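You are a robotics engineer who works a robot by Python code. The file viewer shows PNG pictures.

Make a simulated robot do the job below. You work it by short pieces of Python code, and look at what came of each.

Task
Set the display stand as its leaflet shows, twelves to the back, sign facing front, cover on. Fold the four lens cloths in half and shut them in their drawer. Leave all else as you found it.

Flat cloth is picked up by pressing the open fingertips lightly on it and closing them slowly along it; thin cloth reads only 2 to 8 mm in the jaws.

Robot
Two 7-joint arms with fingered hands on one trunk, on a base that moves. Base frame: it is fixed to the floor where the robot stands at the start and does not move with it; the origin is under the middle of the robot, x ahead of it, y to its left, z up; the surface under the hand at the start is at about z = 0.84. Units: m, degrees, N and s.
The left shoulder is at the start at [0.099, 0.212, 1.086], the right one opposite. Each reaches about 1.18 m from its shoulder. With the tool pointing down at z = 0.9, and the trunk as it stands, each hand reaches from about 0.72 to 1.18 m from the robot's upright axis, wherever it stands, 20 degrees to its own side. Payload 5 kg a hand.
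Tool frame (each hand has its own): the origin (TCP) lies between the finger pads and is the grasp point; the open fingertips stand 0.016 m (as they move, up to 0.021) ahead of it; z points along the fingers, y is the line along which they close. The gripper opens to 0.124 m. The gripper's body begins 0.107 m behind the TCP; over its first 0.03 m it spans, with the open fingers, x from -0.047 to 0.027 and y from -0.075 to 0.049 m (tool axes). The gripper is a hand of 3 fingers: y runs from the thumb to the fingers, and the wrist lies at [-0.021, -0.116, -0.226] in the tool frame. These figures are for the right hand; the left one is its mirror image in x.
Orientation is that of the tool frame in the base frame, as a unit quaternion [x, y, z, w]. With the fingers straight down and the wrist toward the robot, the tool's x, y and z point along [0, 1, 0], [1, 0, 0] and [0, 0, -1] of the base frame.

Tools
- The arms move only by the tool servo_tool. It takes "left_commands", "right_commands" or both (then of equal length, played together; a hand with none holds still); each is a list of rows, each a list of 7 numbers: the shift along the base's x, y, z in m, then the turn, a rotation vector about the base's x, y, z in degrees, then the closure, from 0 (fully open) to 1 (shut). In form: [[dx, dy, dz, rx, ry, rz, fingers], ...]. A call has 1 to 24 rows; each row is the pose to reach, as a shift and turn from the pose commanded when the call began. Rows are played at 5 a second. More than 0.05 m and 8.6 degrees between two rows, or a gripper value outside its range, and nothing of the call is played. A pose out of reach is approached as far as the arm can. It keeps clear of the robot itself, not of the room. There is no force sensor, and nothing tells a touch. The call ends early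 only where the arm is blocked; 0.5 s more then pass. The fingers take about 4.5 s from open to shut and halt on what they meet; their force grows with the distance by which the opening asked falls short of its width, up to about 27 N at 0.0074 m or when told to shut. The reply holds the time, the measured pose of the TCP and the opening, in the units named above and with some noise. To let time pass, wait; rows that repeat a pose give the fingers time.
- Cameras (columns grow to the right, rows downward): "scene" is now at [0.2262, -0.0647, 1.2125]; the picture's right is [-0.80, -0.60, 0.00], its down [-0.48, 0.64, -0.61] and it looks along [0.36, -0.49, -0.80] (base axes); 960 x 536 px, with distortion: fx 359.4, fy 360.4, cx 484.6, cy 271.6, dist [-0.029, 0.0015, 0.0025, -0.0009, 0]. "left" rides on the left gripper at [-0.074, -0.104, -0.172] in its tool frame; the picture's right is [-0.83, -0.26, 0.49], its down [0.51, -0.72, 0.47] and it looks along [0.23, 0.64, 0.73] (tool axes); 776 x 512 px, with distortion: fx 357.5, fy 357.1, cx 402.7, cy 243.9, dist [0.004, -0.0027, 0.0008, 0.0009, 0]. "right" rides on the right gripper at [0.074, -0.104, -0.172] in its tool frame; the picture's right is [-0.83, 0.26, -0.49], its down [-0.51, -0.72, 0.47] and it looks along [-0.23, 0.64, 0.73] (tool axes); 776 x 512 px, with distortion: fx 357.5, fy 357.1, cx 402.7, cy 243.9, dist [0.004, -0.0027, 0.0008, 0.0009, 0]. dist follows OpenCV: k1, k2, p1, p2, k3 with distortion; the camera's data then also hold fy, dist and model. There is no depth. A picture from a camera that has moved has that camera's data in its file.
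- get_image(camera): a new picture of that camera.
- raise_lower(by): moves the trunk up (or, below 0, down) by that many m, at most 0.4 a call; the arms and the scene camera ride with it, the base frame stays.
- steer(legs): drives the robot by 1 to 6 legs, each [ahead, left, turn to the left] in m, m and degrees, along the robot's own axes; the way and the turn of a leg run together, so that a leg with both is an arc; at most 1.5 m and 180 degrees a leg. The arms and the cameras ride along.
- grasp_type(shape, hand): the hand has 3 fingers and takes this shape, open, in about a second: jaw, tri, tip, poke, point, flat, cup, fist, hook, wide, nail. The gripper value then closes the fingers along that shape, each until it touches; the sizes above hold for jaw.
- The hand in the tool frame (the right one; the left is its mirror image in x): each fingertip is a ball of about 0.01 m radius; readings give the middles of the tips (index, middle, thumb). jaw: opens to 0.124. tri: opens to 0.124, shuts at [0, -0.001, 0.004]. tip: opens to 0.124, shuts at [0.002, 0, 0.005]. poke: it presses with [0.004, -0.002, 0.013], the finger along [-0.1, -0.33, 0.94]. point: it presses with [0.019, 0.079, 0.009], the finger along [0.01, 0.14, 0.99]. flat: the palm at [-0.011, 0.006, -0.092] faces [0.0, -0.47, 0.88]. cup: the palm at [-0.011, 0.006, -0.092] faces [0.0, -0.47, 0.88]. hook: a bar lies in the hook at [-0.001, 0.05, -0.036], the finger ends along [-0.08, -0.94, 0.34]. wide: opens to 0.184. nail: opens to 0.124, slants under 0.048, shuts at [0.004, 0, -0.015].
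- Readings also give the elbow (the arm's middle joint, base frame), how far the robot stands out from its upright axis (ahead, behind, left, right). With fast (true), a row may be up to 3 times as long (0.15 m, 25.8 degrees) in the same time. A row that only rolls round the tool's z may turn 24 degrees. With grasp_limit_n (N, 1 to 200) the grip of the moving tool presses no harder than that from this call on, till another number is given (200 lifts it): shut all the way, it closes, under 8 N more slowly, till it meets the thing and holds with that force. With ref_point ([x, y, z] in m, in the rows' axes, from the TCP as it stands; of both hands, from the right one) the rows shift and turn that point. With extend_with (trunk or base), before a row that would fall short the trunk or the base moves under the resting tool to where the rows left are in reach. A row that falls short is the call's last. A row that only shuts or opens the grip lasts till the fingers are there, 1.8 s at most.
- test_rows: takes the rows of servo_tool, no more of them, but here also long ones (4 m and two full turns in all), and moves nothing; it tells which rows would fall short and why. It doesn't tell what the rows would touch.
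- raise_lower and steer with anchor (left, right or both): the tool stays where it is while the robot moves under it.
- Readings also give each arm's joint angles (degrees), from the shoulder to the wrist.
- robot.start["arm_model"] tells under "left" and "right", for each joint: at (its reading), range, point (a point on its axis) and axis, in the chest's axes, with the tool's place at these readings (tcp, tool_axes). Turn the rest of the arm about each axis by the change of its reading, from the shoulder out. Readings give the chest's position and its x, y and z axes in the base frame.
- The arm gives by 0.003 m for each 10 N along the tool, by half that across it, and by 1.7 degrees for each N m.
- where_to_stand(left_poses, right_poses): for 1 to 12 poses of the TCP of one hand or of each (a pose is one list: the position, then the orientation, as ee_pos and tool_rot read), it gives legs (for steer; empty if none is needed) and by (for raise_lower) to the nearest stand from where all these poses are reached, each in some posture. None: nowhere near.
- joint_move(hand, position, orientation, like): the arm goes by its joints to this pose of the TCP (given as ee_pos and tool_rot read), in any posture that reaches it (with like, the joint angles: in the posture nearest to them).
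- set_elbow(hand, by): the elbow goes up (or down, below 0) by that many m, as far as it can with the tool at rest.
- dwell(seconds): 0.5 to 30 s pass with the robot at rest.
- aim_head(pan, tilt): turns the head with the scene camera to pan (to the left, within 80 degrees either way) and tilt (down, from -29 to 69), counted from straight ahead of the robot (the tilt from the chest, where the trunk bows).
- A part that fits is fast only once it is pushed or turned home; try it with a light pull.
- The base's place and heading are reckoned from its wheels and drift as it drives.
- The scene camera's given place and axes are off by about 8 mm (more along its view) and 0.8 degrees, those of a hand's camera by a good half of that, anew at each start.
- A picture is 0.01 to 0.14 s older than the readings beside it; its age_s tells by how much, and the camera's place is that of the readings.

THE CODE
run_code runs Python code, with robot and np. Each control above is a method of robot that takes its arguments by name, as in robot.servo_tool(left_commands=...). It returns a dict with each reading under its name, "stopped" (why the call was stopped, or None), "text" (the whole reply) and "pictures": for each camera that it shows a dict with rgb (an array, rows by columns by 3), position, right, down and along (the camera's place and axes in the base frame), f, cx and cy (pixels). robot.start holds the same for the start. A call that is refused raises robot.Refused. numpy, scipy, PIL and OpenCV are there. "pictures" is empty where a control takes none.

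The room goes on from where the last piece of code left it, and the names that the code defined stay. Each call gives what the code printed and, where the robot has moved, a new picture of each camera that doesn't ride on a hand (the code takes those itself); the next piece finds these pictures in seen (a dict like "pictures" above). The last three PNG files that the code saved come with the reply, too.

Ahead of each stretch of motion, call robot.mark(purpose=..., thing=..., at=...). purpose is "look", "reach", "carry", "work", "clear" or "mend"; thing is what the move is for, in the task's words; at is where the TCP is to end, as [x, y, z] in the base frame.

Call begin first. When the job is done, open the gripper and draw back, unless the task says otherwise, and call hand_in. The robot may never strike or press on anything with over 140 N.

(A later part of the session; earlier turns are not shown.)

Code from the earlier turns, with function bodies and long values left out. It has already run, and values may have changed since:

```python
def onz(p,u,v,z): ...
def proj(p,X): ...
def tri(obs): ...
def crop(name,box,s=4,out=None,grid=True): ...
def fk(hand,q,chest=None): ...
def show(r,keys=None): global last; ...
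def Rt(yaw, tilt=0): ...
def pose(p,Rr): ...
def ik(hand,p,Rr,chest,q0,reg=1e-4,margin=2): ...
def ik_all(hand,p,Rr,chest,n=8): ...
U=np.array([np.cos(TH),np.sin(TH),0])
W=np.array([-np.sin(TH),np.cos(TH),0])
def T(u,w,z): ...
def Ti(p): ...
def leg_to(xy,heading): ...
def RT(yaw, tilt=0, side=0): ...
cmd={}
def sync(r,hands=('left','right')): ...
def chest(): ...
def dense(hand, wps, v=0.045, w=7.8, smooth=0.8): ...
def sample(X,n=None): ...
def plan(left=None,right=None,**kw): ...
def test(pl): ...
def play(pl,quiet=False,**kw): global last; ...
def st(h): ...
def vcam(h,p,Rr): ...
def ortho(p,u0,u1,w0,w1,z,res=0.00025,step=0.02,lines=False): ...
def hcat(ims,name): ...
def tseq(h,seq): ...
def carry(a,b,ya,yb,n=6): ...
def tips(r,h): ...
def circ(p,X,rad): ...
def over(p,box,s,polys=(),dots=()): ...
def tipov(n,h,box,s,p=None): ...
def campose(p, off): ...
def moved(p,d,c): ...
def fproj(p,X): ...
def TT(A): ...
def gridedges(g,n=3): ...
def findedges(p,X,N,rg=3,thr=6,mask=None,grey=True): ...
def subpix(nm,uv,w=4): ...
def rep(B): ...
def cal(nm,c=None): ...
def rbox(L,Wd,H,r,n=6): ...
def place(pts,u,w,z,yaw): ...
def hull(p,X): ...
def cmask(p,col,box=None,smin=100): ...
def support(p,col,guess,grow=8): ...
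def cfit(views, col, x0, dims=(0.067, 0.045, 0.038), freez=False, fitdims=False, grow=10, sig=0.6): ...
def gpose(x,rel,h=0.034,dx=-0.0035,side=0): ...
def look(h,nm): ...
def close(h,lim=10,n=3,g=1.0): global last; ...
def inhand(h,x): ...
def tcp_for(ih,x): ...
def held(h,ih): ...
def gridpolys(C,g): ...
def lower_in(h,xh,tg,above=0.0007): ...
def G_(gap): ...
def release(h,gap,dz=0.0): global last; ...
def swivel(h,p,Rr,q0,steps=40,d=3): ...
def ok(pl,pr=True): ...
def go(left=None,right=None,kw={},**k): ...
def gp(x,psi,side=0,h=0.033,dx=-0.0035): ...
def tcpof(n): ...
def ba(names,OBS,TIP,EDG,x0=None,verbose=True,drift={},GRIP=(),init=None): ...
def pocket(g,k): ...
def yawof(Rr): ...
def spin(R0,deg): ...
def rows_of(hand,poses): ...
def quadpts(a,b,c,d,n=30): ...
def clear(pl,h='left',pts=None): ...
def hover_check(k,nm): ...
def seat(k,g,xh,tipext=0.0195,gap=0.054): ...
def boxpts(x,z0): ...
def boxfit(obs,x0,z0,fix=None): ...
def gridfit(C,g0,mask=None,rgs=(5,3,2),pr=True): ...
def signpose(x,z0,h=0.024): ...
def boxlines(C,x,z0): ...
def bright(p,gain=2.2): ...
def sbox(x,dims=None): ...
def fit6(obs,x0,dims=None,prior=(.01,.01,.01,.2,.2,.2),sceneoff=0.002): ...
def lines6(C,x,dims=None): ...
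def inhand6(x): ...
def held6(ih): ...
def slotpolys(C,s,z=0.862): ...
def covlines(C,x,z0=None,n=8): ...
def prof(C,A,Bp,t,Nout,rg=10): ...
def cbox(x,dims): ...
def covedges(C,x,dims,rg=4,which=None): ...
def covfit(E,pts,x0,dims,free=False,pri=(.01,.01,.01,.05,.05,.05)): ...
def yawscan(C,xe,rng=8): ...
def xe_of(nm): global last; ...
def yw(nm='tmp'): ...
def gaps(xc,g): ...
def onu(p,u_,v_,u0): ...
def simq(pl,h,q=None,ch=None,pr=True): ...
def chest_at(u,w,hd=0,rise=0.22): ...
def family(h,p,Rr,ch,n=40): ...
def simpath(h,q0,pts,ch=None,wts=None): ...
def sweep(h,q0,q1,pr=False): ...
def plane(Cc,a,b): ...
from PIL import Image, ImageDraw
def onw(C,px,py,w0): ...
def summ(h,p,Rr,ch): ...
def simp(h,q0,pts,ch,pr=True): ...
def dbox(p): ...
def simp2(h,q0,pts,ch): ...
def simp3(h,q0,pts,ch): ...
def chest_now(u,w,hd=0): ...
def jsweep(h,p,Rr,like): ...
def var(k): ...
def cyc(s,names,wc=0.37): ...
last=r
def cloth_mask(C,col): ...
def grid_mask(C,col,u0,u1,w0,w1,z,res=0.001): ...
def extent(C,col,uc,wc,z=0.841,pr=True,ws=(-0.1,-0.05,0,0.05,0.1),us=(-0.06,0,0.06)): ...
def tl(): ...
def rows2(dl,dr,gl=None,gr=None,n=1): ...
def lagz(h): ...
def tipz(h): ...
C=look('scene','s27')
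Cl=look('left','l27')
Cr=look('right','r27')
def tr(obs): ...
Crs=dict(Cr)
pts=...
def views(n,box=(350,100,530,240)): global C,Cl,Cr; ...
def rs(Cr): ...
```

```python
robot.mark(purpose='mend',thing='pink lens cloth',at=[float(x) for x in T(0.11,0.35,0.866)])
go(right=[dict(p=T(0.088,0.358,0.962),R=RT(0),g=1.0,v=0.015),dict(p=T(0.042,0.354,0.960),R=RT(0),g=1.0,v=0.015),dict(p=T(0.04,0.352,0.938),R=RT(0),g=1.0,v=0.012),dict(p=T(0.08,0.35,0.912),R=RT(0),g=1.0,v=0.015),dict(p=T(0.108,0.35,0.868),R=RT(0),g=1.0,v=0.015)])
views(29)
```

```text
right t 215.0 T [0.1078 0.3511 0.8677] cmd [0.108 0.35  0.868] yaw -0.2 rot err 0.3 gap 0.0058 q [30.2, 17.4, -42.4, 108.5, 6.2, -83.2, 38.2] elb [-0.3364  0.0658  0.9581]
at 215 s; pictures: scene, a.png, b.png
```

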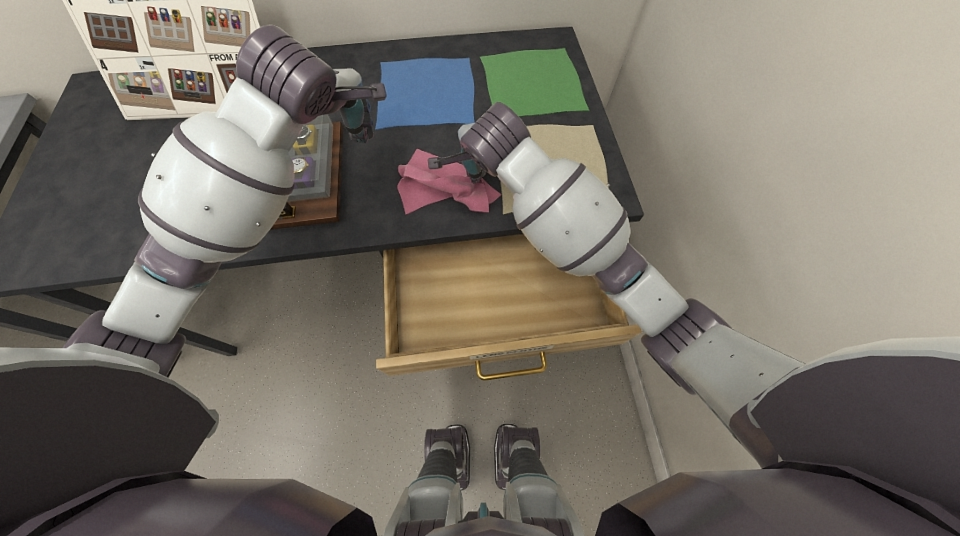

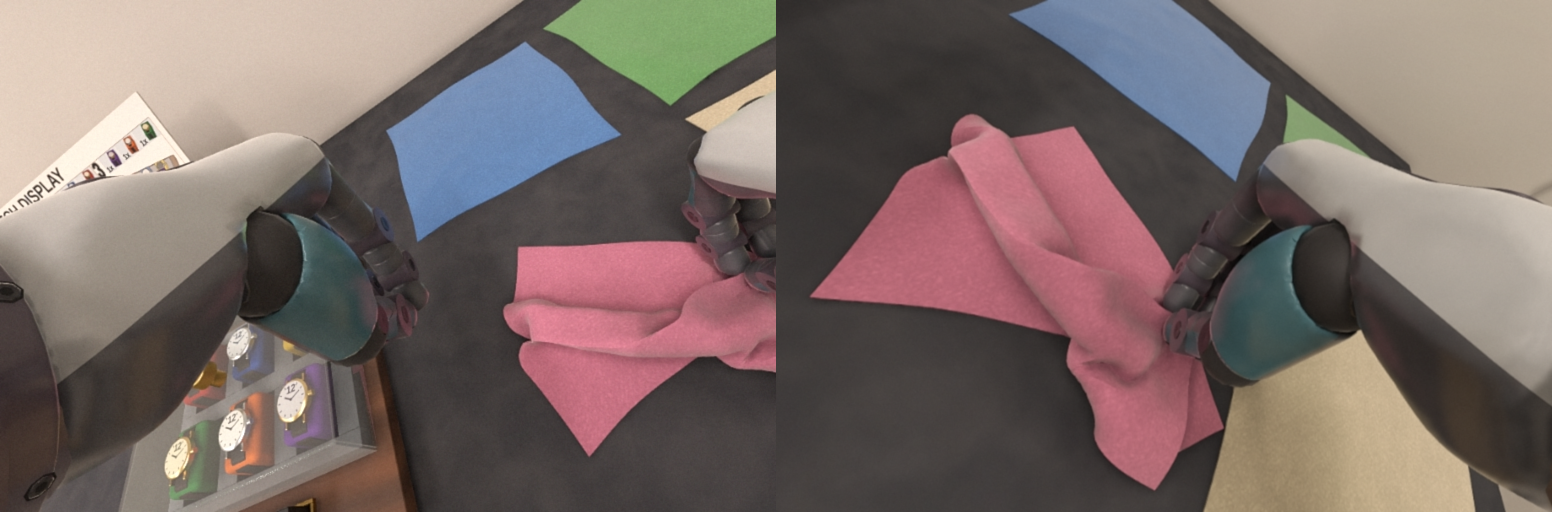

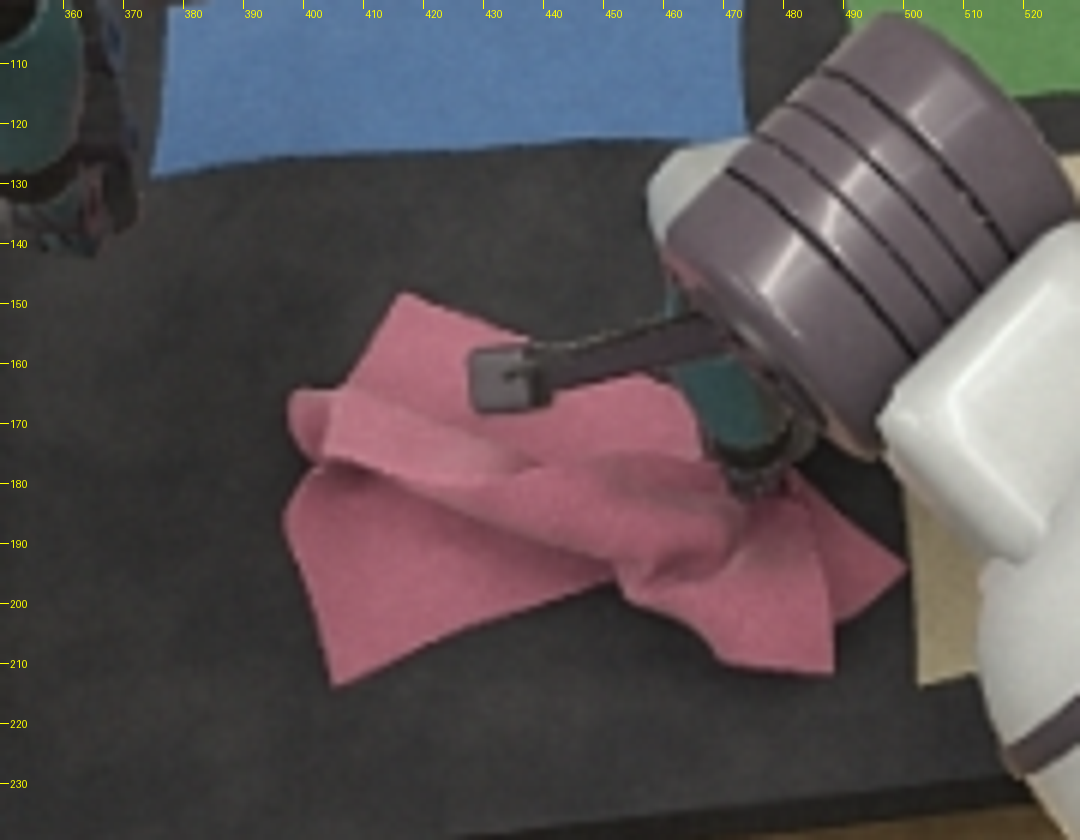

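```python
ims=[ortho(Cx,0.0,0.28,0.28,0.58,0.841,res=0.0005,step=0.02,lines=False) for Cx in (C,Cl,Cr)]
hcat(ims,'a')
for k,(a,b,c) in {'BL':((416.5,148.3),(518,246.5),(1074-776,127)),'FL':((404.7,214),(588.5,456),(811-776,296.5))}.items():
    print(k,'scene',np.round(Ti(onz(C,*a,0.84)),4),'left',np.round(Ti(onz(Cl,*b,0.84)),4),'right',np.round(Ti(onz(Cr,*c,0.84)),4))
```

```text
BL scene [0.2375 0.48   0.84  ] left [0.2381 0.4789 0.84  ] right [0.23   0.4742 0.84  ]
FL scene [0.0537 0.5191 0.84  ] left [0.0544 0.517  0.84  ] right [0.0472 0.5097 0.84  ]
at 215 s; pictures: a.png
```

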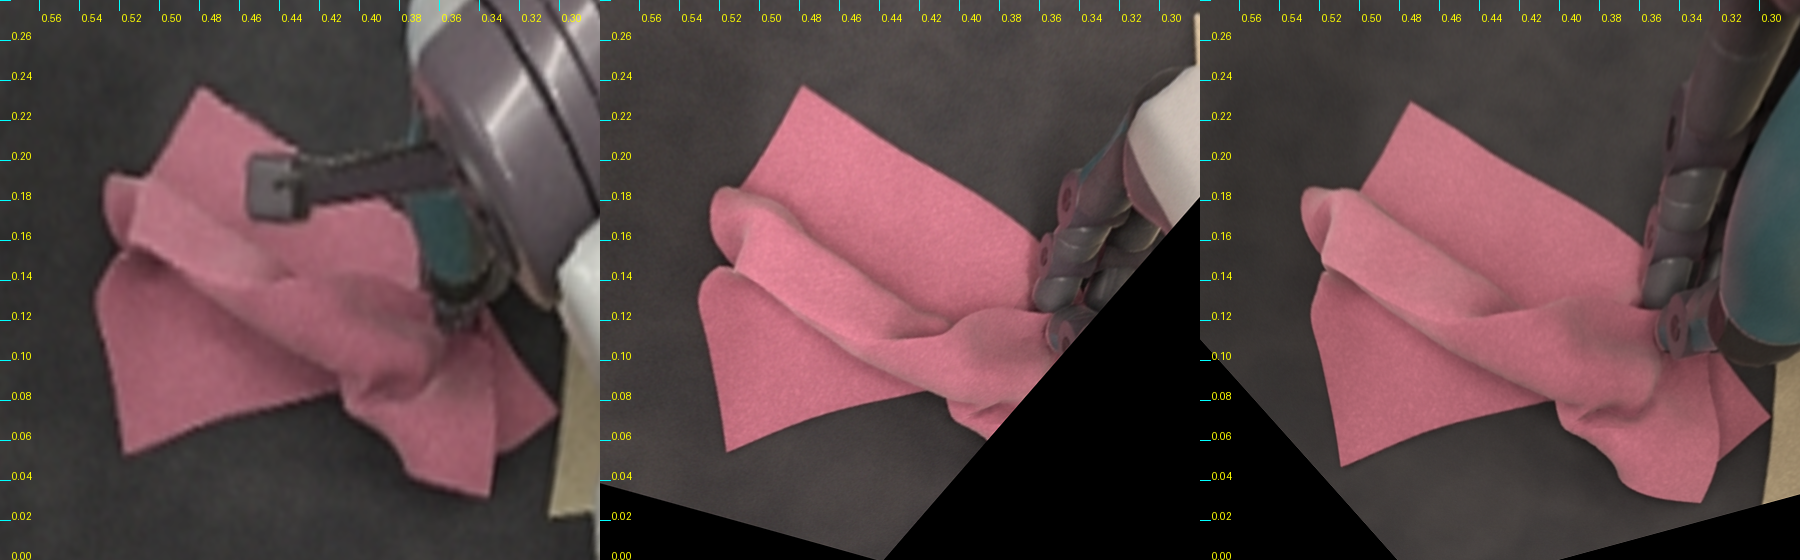

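```python
G6=G_(0.06); PB=np.array([0.180,0.444]); RB=RT(58.5,0.2)
robot.mark(purpose='mend',thing='pink lens cloth',at=[float(x) for x in T(*PB,0.852)])
release('right',0.025)
pl=plan(right=[dict(p=T(0.11,0.352,0.91),R=RT(3),g=G_(0.035)),dict(p=T(0.165,0.42,0.925),R=RT(45),g=G6),dict(p=T(*PB,0.895),R=RB,g=G6),dict(p=T(*PB,0.864),R=RB,g=G6,v=0.016)],
        left=[dict(p=T(0.08,0.605,0.99),R=RT(0),g=G_(0.055))])
print(ok(pl)); simq(pl,'right')
r=play(pl); views(30)
```

```text
release t 216.0 gap 0.0256 [[0.0085, 0.0226, 0.0048], [-0.0162, 0.0218, 0.0053], [0.0001, -0.0236, 0.0039]]
True
   [ 31.  18. -42. 109.   7. -84.  37.] [-0.33  0.06  0.96] 0.0002
   [ 35.  18. -42. 109.  17. -82.  28.] [-0.3   0.05  0.98] 0.0
   [ 40.  19. -44. 104.  28. -77.  15.] [-0.27  0.05  1.  ] 0.0001
   [ 45.  18. -46.  98.  40. -73.   0.] [-0.24  0.05  1.02] 0.0001
   [ 48.  15. -49.  89.  51. -69. -17.] [-0.21  0.07  1.04] 0.0001
   [ 47.  15. -50.  85.  52. -67. -21.] [-0.22  0.07  1.03] 0.0003
   [ 47.  15. -50.  85.  52. -66. -21.] [-0.22  0.08  1.03] 0.0001
left t 218.9 T [0.081  0.6063 0.9899] cmd [0.08  0.605 0.99 ] yaw -0.2 rot err 0.4 gap 0.0529 q [20.8, 43.9, -20.0, 130.2, 23.7, -91.2, 45.9] elb [-0.3027  0.9365  1.04  ]
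right t 218.9 T [0.1806 0.4453 0.8644] cmd [0.18  0.444 0.864] yaw 58.5 rot err 0.2 gap 0.0583 q [47.0, 14.1, -49.4, 85.0, 50.9, -66.9, -21.3] elb [-0.2183  0.0794  1.0268]
at 219 s; pictures: scene, a.png, b.png
```

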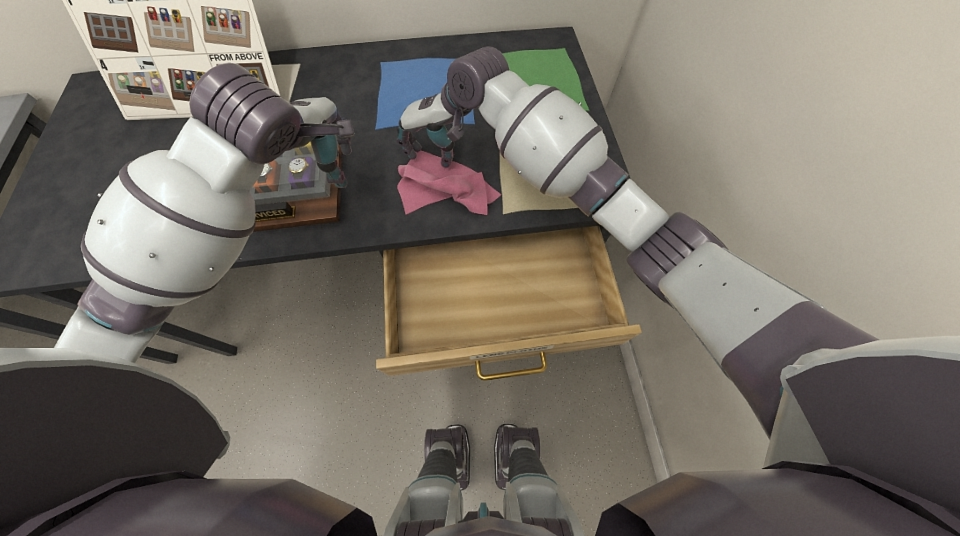

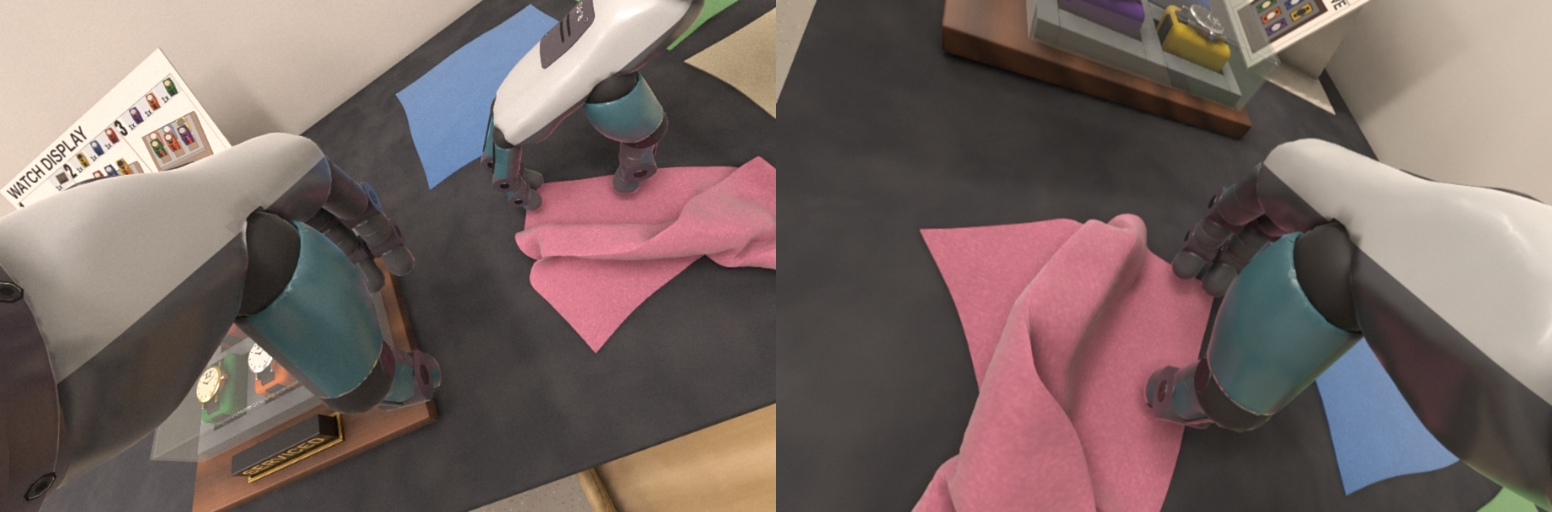

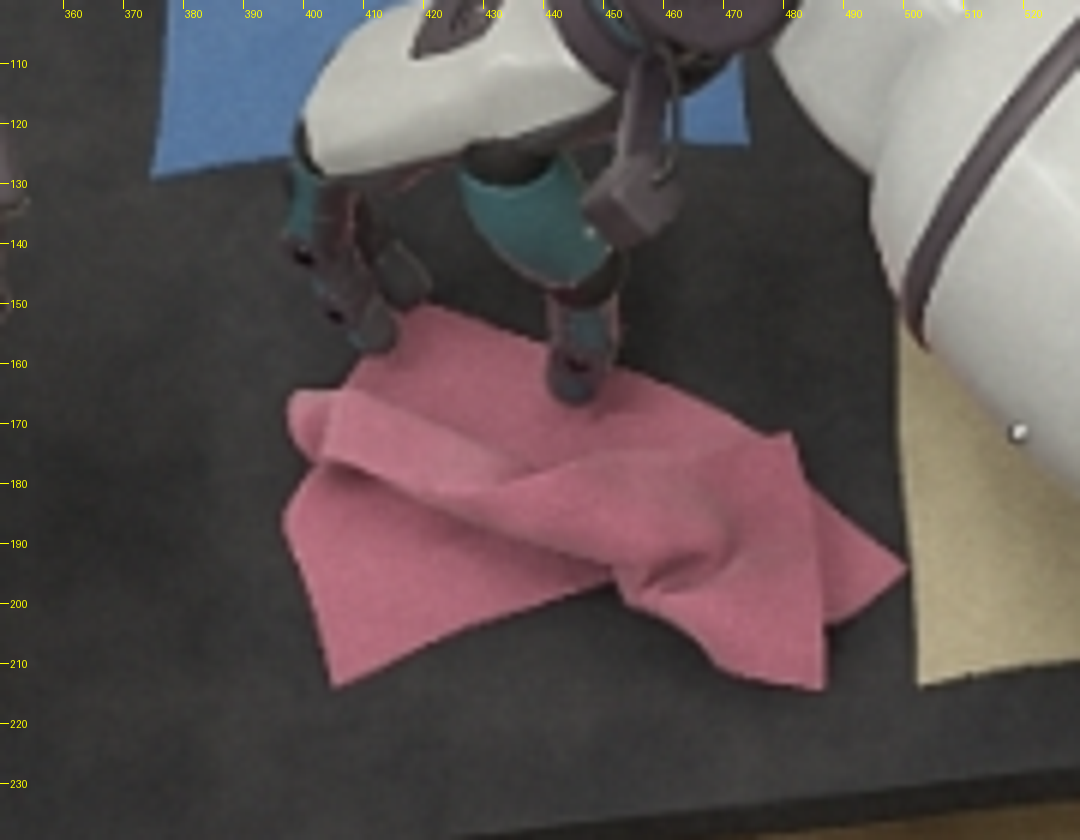

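```python
def otips(Cx,h,u0,u1,w0,w1,z=0.841,res=0.0003,off=(0,0)):
    im=ortho(Cx,u0,u1,w0,w1,z,res=res,step=0.02,lines=False); d=ImageDraw.Draw(im)
    for t in tips(last,h):
        a=Ti(t); x=(w1-a[1]-off[1])/res; y=(u1-a[0]-off[0])/res; rr=0.01/res
        d.ellipse([x-rr,y-rr,x+rr,y+rr],outline=(0,255,0)); d.point([x,y],fill=(0,255,0))
    return im
hcat([otips(Cr,'right',0.11,0.27,0.37,0.54),otips(Cl,'right',0.11,0.27,0.37,0.54,off=(0.006,0.006))],'a'); tl()
```

```text
left lag mm [ 1.   1.3 -0.1] z 0.9899 gap 0.0529 rot [-0.3 -0.2 -0.2] tips [[0.1178, 0.5969, 0.9847], [0.1179, 0.6219, 0.9854], [0.0426, 0.6059, 0.9862]]
right lag mm [0.6 1.3 0.4] z 0.8644 gap 0.0583 rot [-0.2 -0.1 -0. ] tips [[0.1941, 0.4836, 0.8604], [0.2147, 0.4704, 0.8592], [0.1595, 0.4101, 0.86]]
at 219 s; pictures: a.png
```

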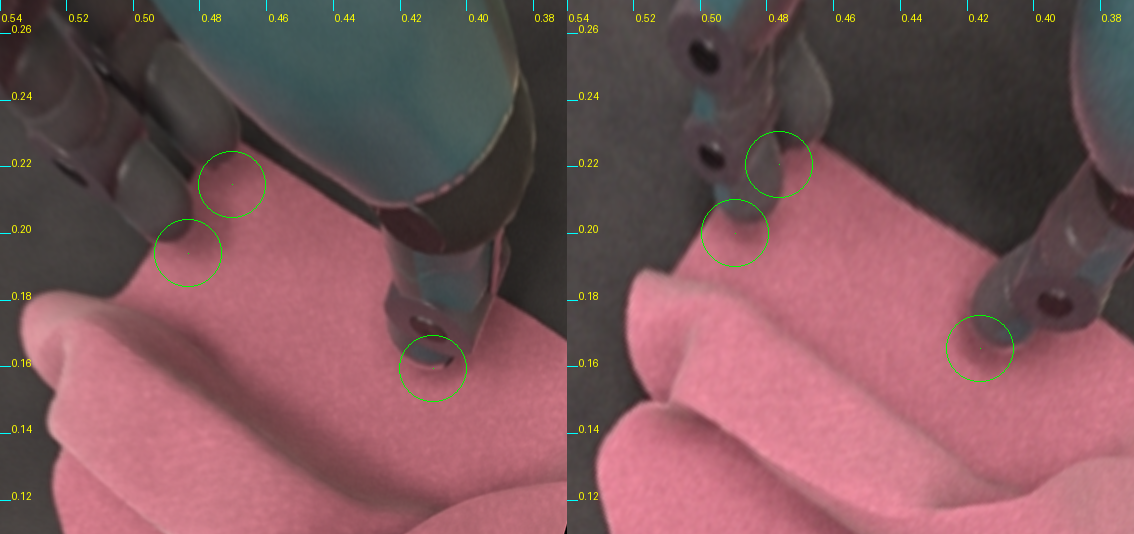

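```python
PB=np.array([0.1785,0.4415])
r=play({'right':[(T(*PB,0.856),RB,G6),(T(*PB,0.851),RB,G6)]},quiet=True); tl()
def closing(hs,g0,g1,step=0.04):
    n=max(1,int(round(abs(g1-g0)/step)))
    return {h:[(cmd[h][0],cmd[h][1],g) for g in np.linspace(g0,g1,n+1)[1:]] for h in hs}
```

```text
left lag mm [0.  1.2 0.1] z 0.9901 gap 0.0533 rot [-0.3 -0.2 -0.2] tips [[0.1168, 0.5968, 0.9849], [0.1169, 0.6218, 0.9856], [0.0416, 0.6058, 0.9864]]
right lag mm [0.6 1.5 2.4] z 0.8534 gap 0.0587 rot [-0.3 -0.2 -0. ] tips [[0.1926, 0.4813, 0.8495], [0.2133, 0.468, 0.8483], [0.1581, 0.4085, 0.8498]]
at 220 s; pictures: scene
```

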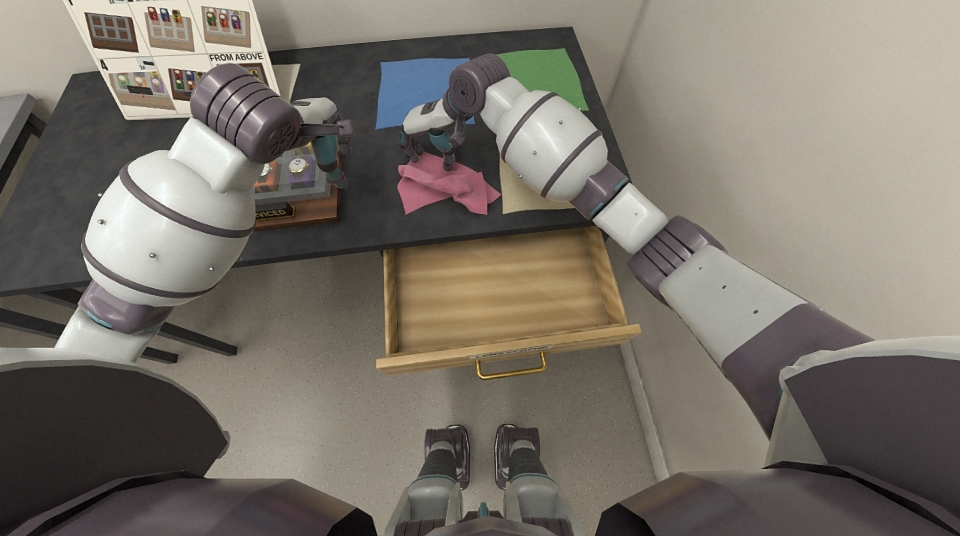

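```python
Cl0=look('left','l31'); Cr0=look('right','r31')
r=play(closing(['right'],G6,0.78),quiet=True); tl()
Cl=look('left','l32'); Cr=look('right','r32')
hcat([over(Cl0,(470,110,700,260),4),over(Cl,(470,110,700,260),4)],'a'); hcat([over(Cr0,(300,200,500,460),3),over(Cr,(300,200,500,460),3)],'b')
```

```text
left lag mm [ 0.2  1.2 -0.3] z 0.9897 gap 0.0533 rot [-0.2 -0.1 -0.2] tips [[0.117, 0.5967, 0.9844], [0.1171, 0.6217, 0.9852], [0.0418, 0.6058, 0.9861]]
right lag mm [0.5 1.4 1.6] z 0.8526 gap 0.0216 rot [-0.1 -0.1 -0. ] tips [[0.1812, 0.461, 0.8482], [0.2035, 0.4514, 0.8481], [0.1705, 0.4307, 0.8506]]
at 223 s; pictures: scene, a.png, b.png
```

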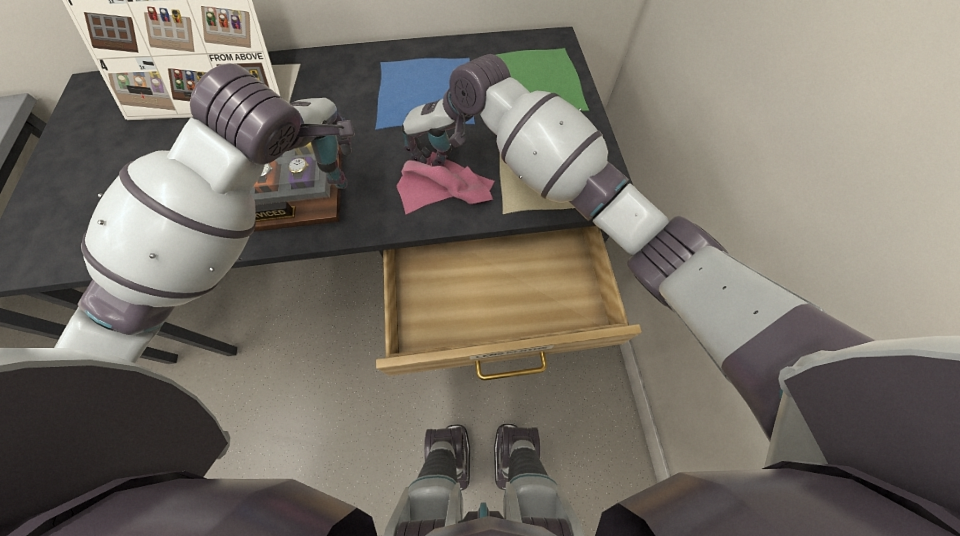

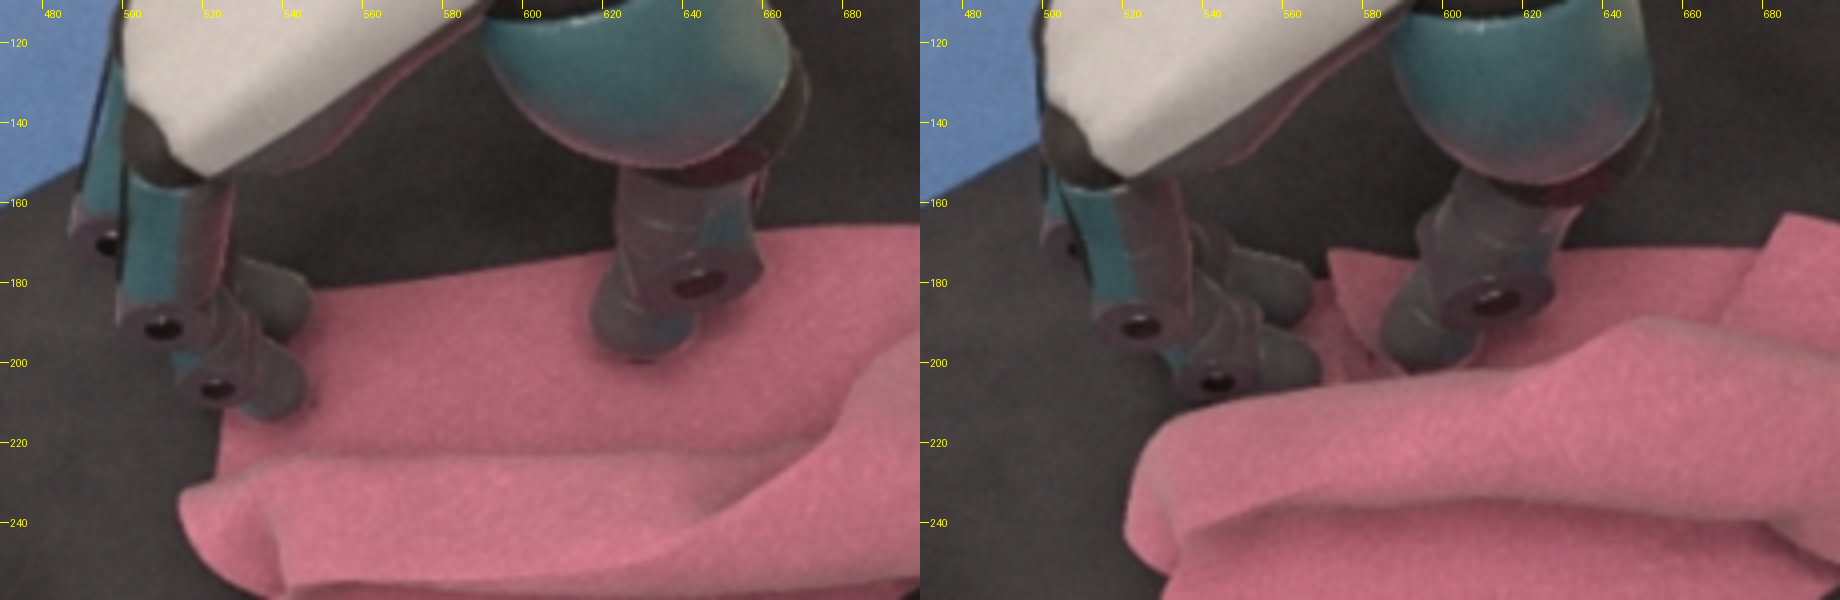

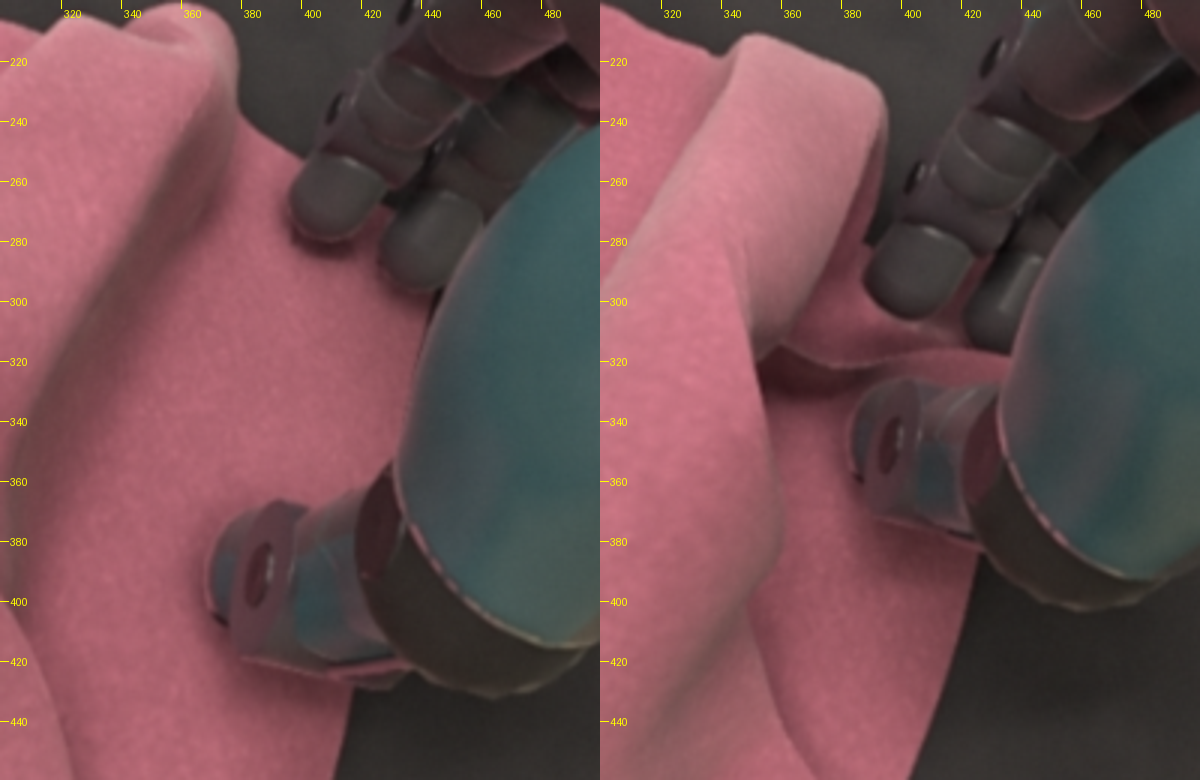

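```python
pl=closing(['right'],0.78,1.0,0.045); pl['right']+=[pl['right'][-1]]
r=play(pl,quiet=True); tl()
Cl=look('left','l33'); Cr=look('right','r33')
hcat([over(Cl,(470,110,700,260),4),over(Cr,(300,200,500,460),3)],'a')
```

```text
left lag mm [ 0.   1.1 -0.1] z 0.9899 gap 0.0533 rot [-0.3 -0.2 -0.2] tips [[0.1168, 0.5967, 0.9847], [0.1169, 0.6217, 0.9854], [0.0416, 0.6057, 0.9862]]
right lag mm [0.2 1.2 1.9] z 0.8529 gap 0.0094 rot [-0.1 -0.1 -0. ] tips [[0.1781, 0.4574, 0.8486], [0.1989, 0.4448, 0.85], [0.1744, 0.4389, 0.8513]]
at 225 s; pictures: scene, a.png
```

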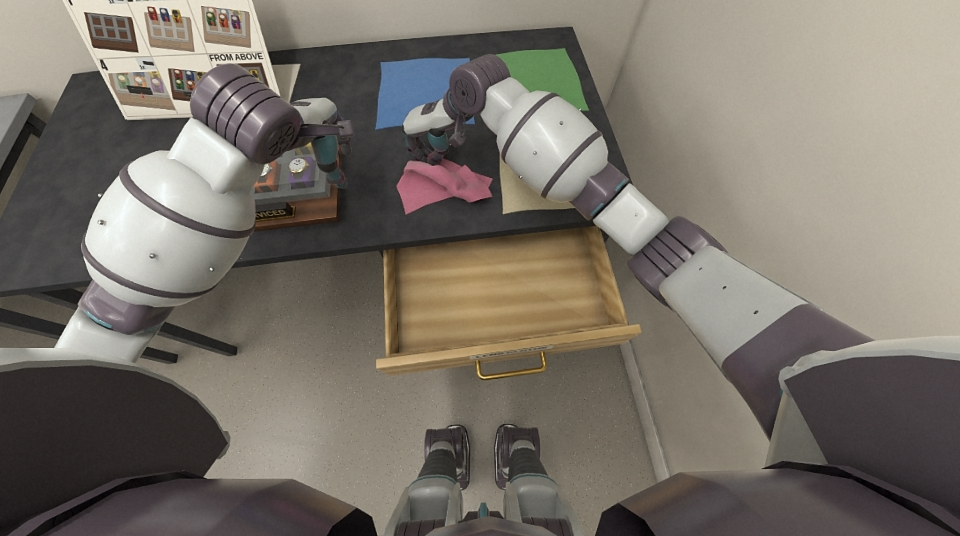

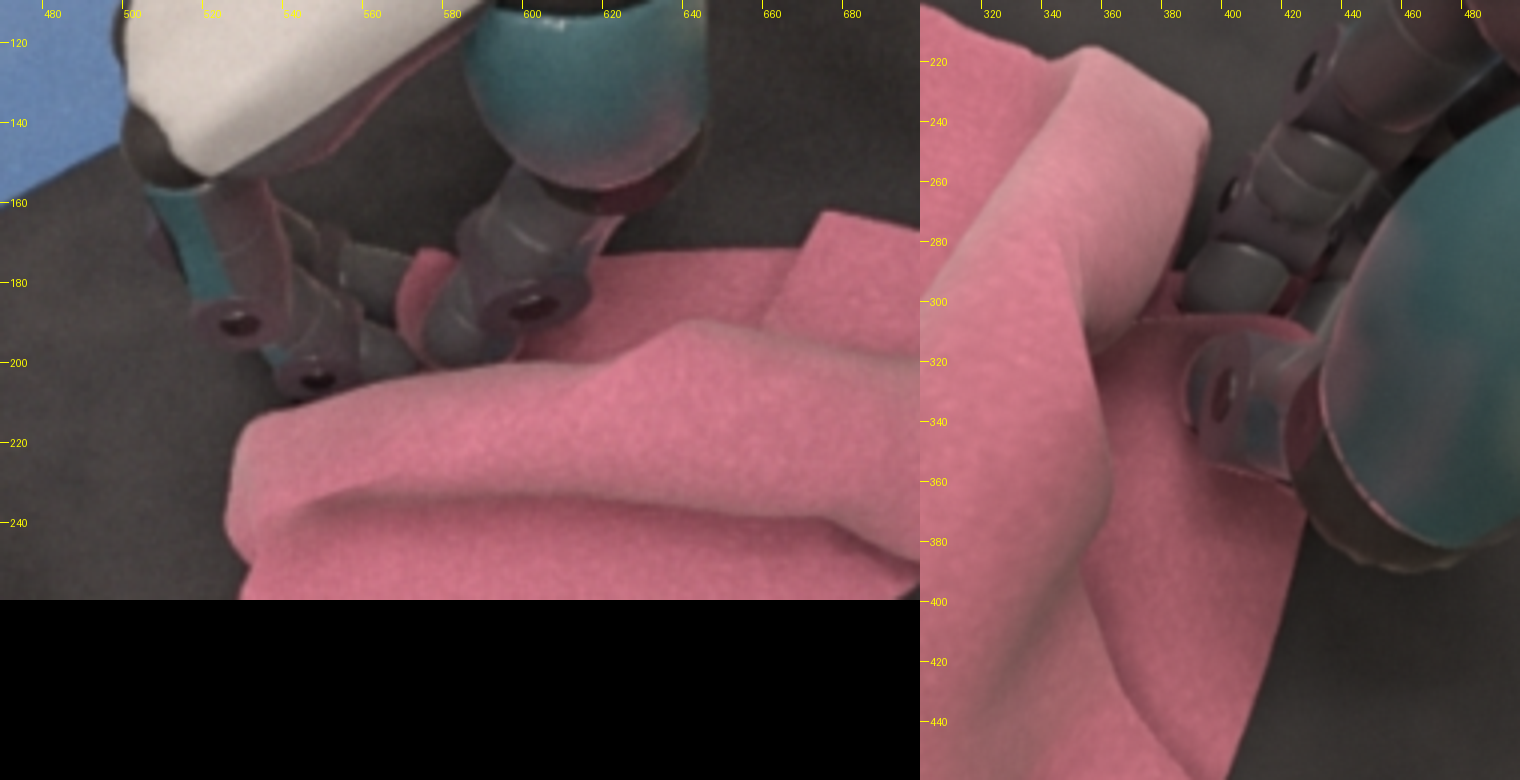

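```python
PF=np.array([0.100,0.497]); RF=RT(4,0.2)
robot.mark(purpose='mend',thing='pink lens cloth',at=[float(x) for x in T(*PF,0.852)])
go(right=[dict(p=T(0.18,0.443,0.866),R=RB,g=1.0,v=0.008),dict(p=T(0.243,0.452,0.872),R=RT(52),g=1.0,v=0.012)],left=[dict(p=T(0.09,0.54,0.95),R=RF,g=G_(0.055)),dict(p=T(0.093,0.505,0.90),R=RF,g=G_(0.055))])
views(34)
hcat([otips(Cl,'left',0.02,0.22,0.41,0.57),otips(C,'left',0.02,0.22,0.41,0.57)],'c')
```

```text
left t 226.8 T [0.0927 0.5068 0.8994] cmd [0.093 0.505 0.9  ] yaw 4.1 rot err 0.2 gap 0.0533 q [23.3, 32.0, -32.9, 121.3, 7.4, -90.5, 52.1] elb [-0.2874  0.8482  0.983 ]
right t 226.8 T [0.2432 0.4532 0.8716] cmd [0.243 0.452 0.872] yaw 51.9 rot err 0.4 gap 0.0086 q [51.2, 9.3, -48.3, 75.5, 47.9, -64.8, -18.4] elb [-0.1851  0.1144  1.0459]
at 227 s; pictures: scene, a.png, b.png, c.png
```

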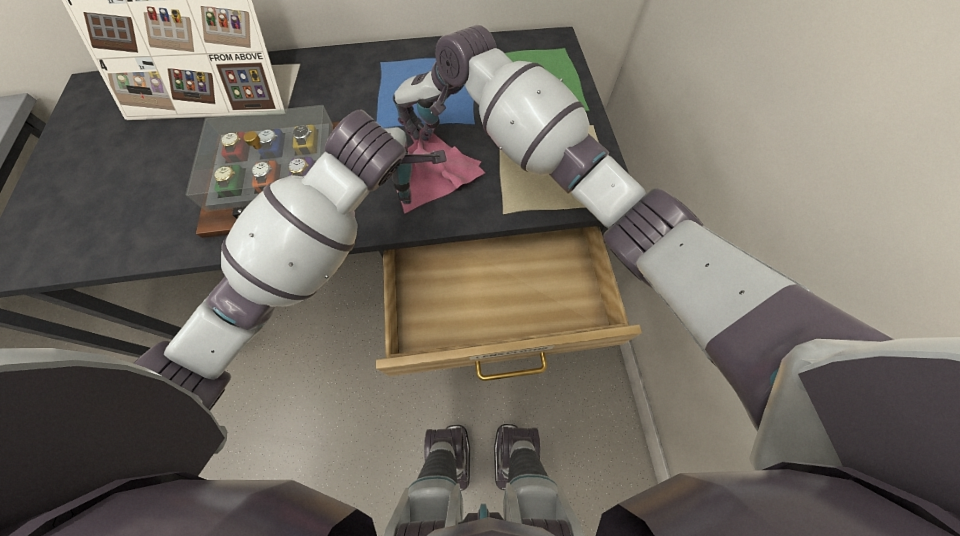

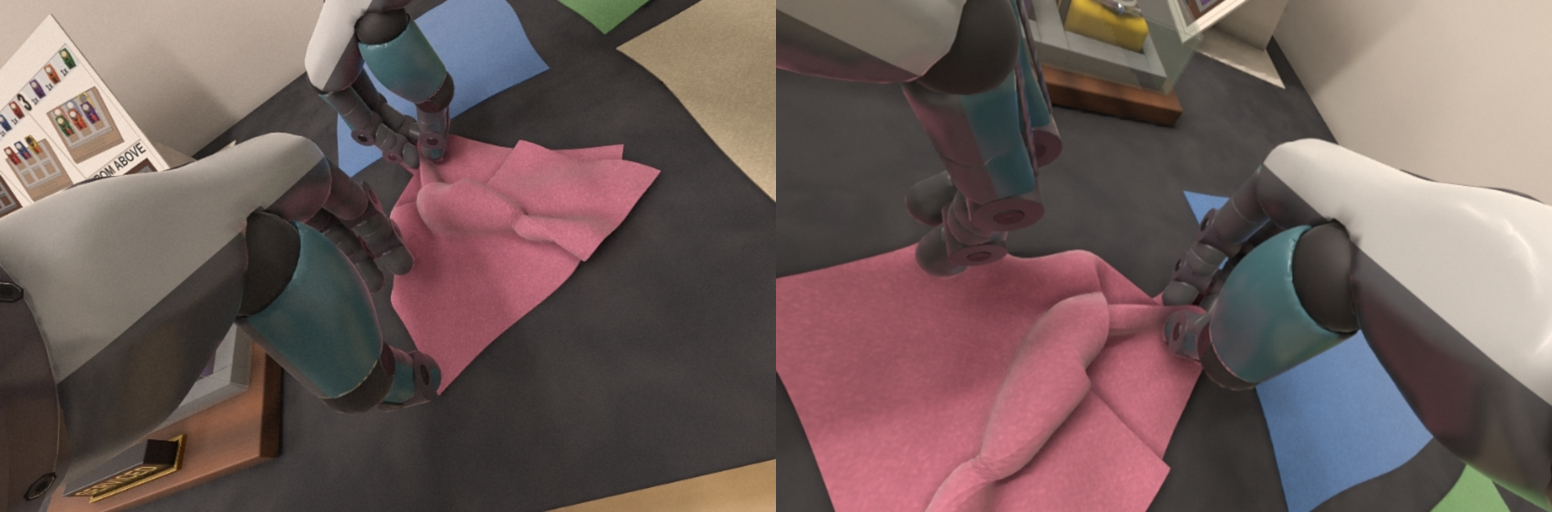

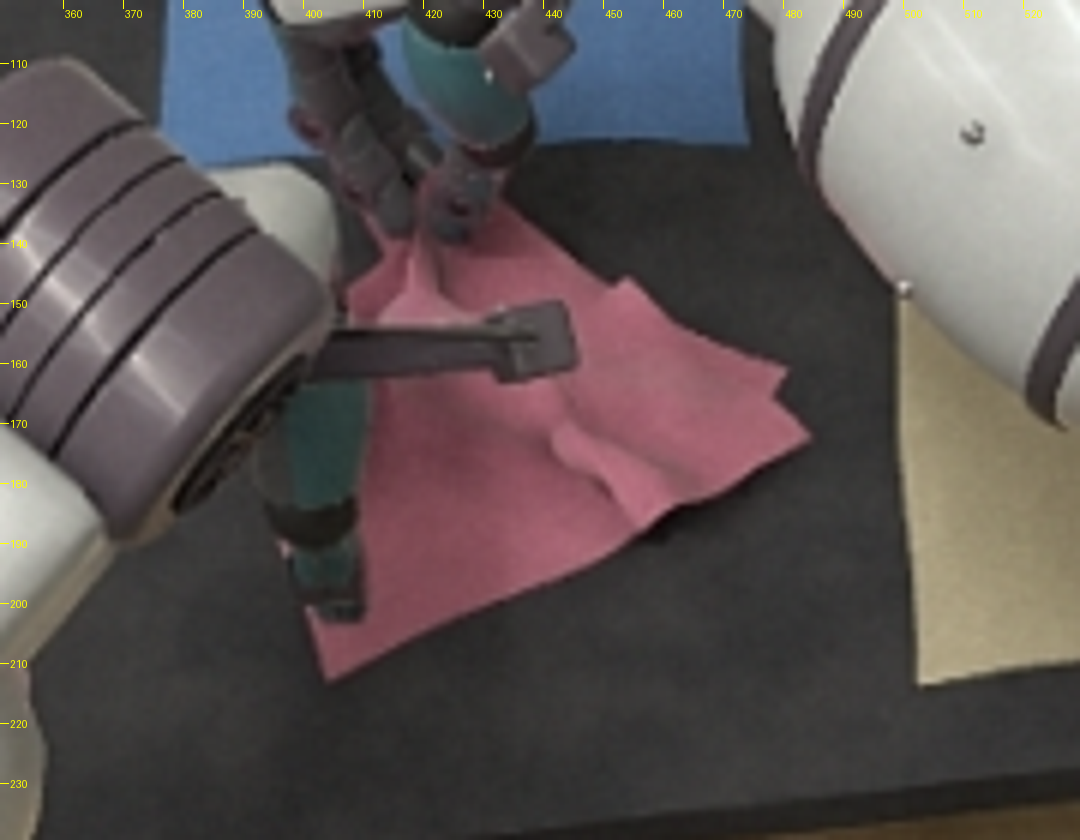

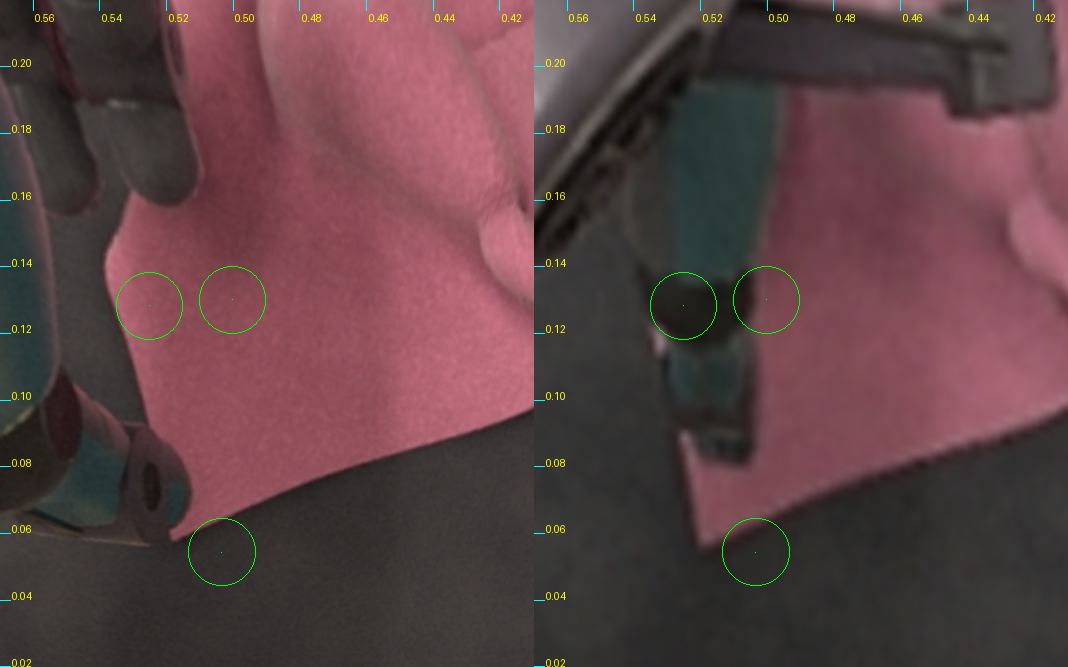

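```python
PF=np.array([0.117,0.501]); RF=RT(5,0.2); G55=G_(0.056)
go(left=[dict(p=T(*PF,0.872),R=RF,g=G55),dict(p=T(*PF,0.858),R=RF,g=G55,v=0.012),dict(p=T(*PF,0.8518),R=RF,g=G55,v=0.005)]); tl()
```

```text
left t 228.2 T [0.1179 0.5019 0.8547] cmd [0.117  0.501  0.8518] yaw 5.0 rot err 0.2 gap 0.0562 q [23.1, 30.1, -33.9, 114.4, 4.8, -85.0, 52.4] elb [-0.2891  0.833   0.975 ]
left lag mm [0.9 0.9 2.9] z 0.8547 gap 0.0562 rot [-0.1 -0.2  0. ] tips [[0.1554, 0.4959, 0.8496], [0.1545, 0.5209, 0.851], [0.0794, 0.4979, 0.8514]]
right lag mm [-0.3  1.3 -0.5] z 0.8715 gap 0.0086 rot [-0.3 -0.3 -0.1] tips [[0.2441, 0.468, 0.8673], [0.2621, 0.4517, 0.8685], [0.2372, 0.4481, 0.8707]]
at 228 s; pictures: scene
```

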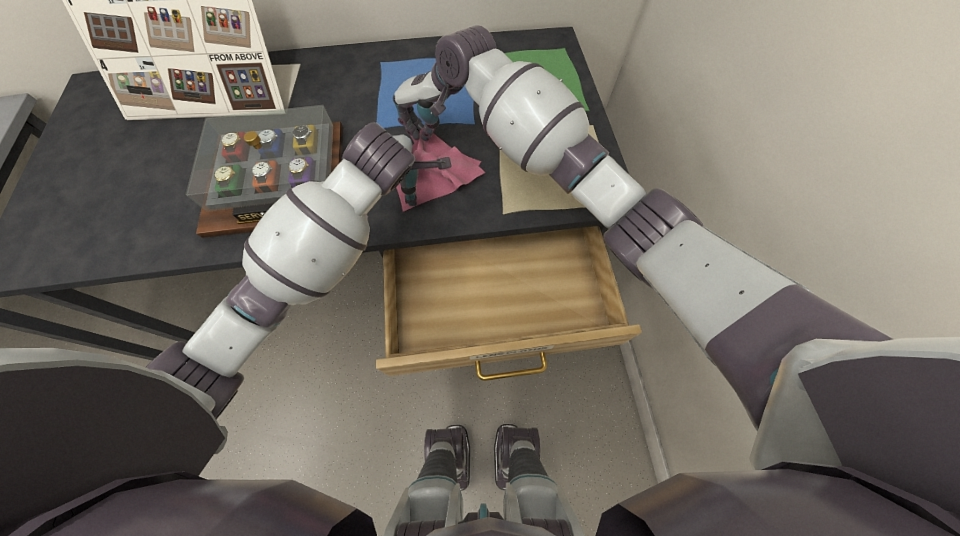

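```python
pl=closing(['left'],G55,1.0,0.045); pl['left']+=[pl['left'][-1]]
n=len(pl['left']); pl['right']=[(cmd['right'][0]-0.01*U*min(1,(i+1)/5),cmd['right'][1],1.0) for i in range(n)]
r=play(pl,quiet=True); tl()
views(35)
```

```text
left lag mm [0.1 1.2 3.1] z 0.8549 gap 0.0 rot [-0.   0.1  0. ] tips [[0.1221, 0.4942, 0.8505], [0.1224, 0.5188, 0.8501], [0.103, 0.5013, 0.8511]]
right lag mm [0.3 1.6 0.3] z 0.8723 gap 0.0086 rot [-0.3 -0.3 -0.1] tips [[0.2346, 0.4683, 0.8681], [0.2526, 0.452, 0.8693], [0.2277, 0.4484, 0.8715]]
at 232 s; pictures: scene, a.png, b.png
```

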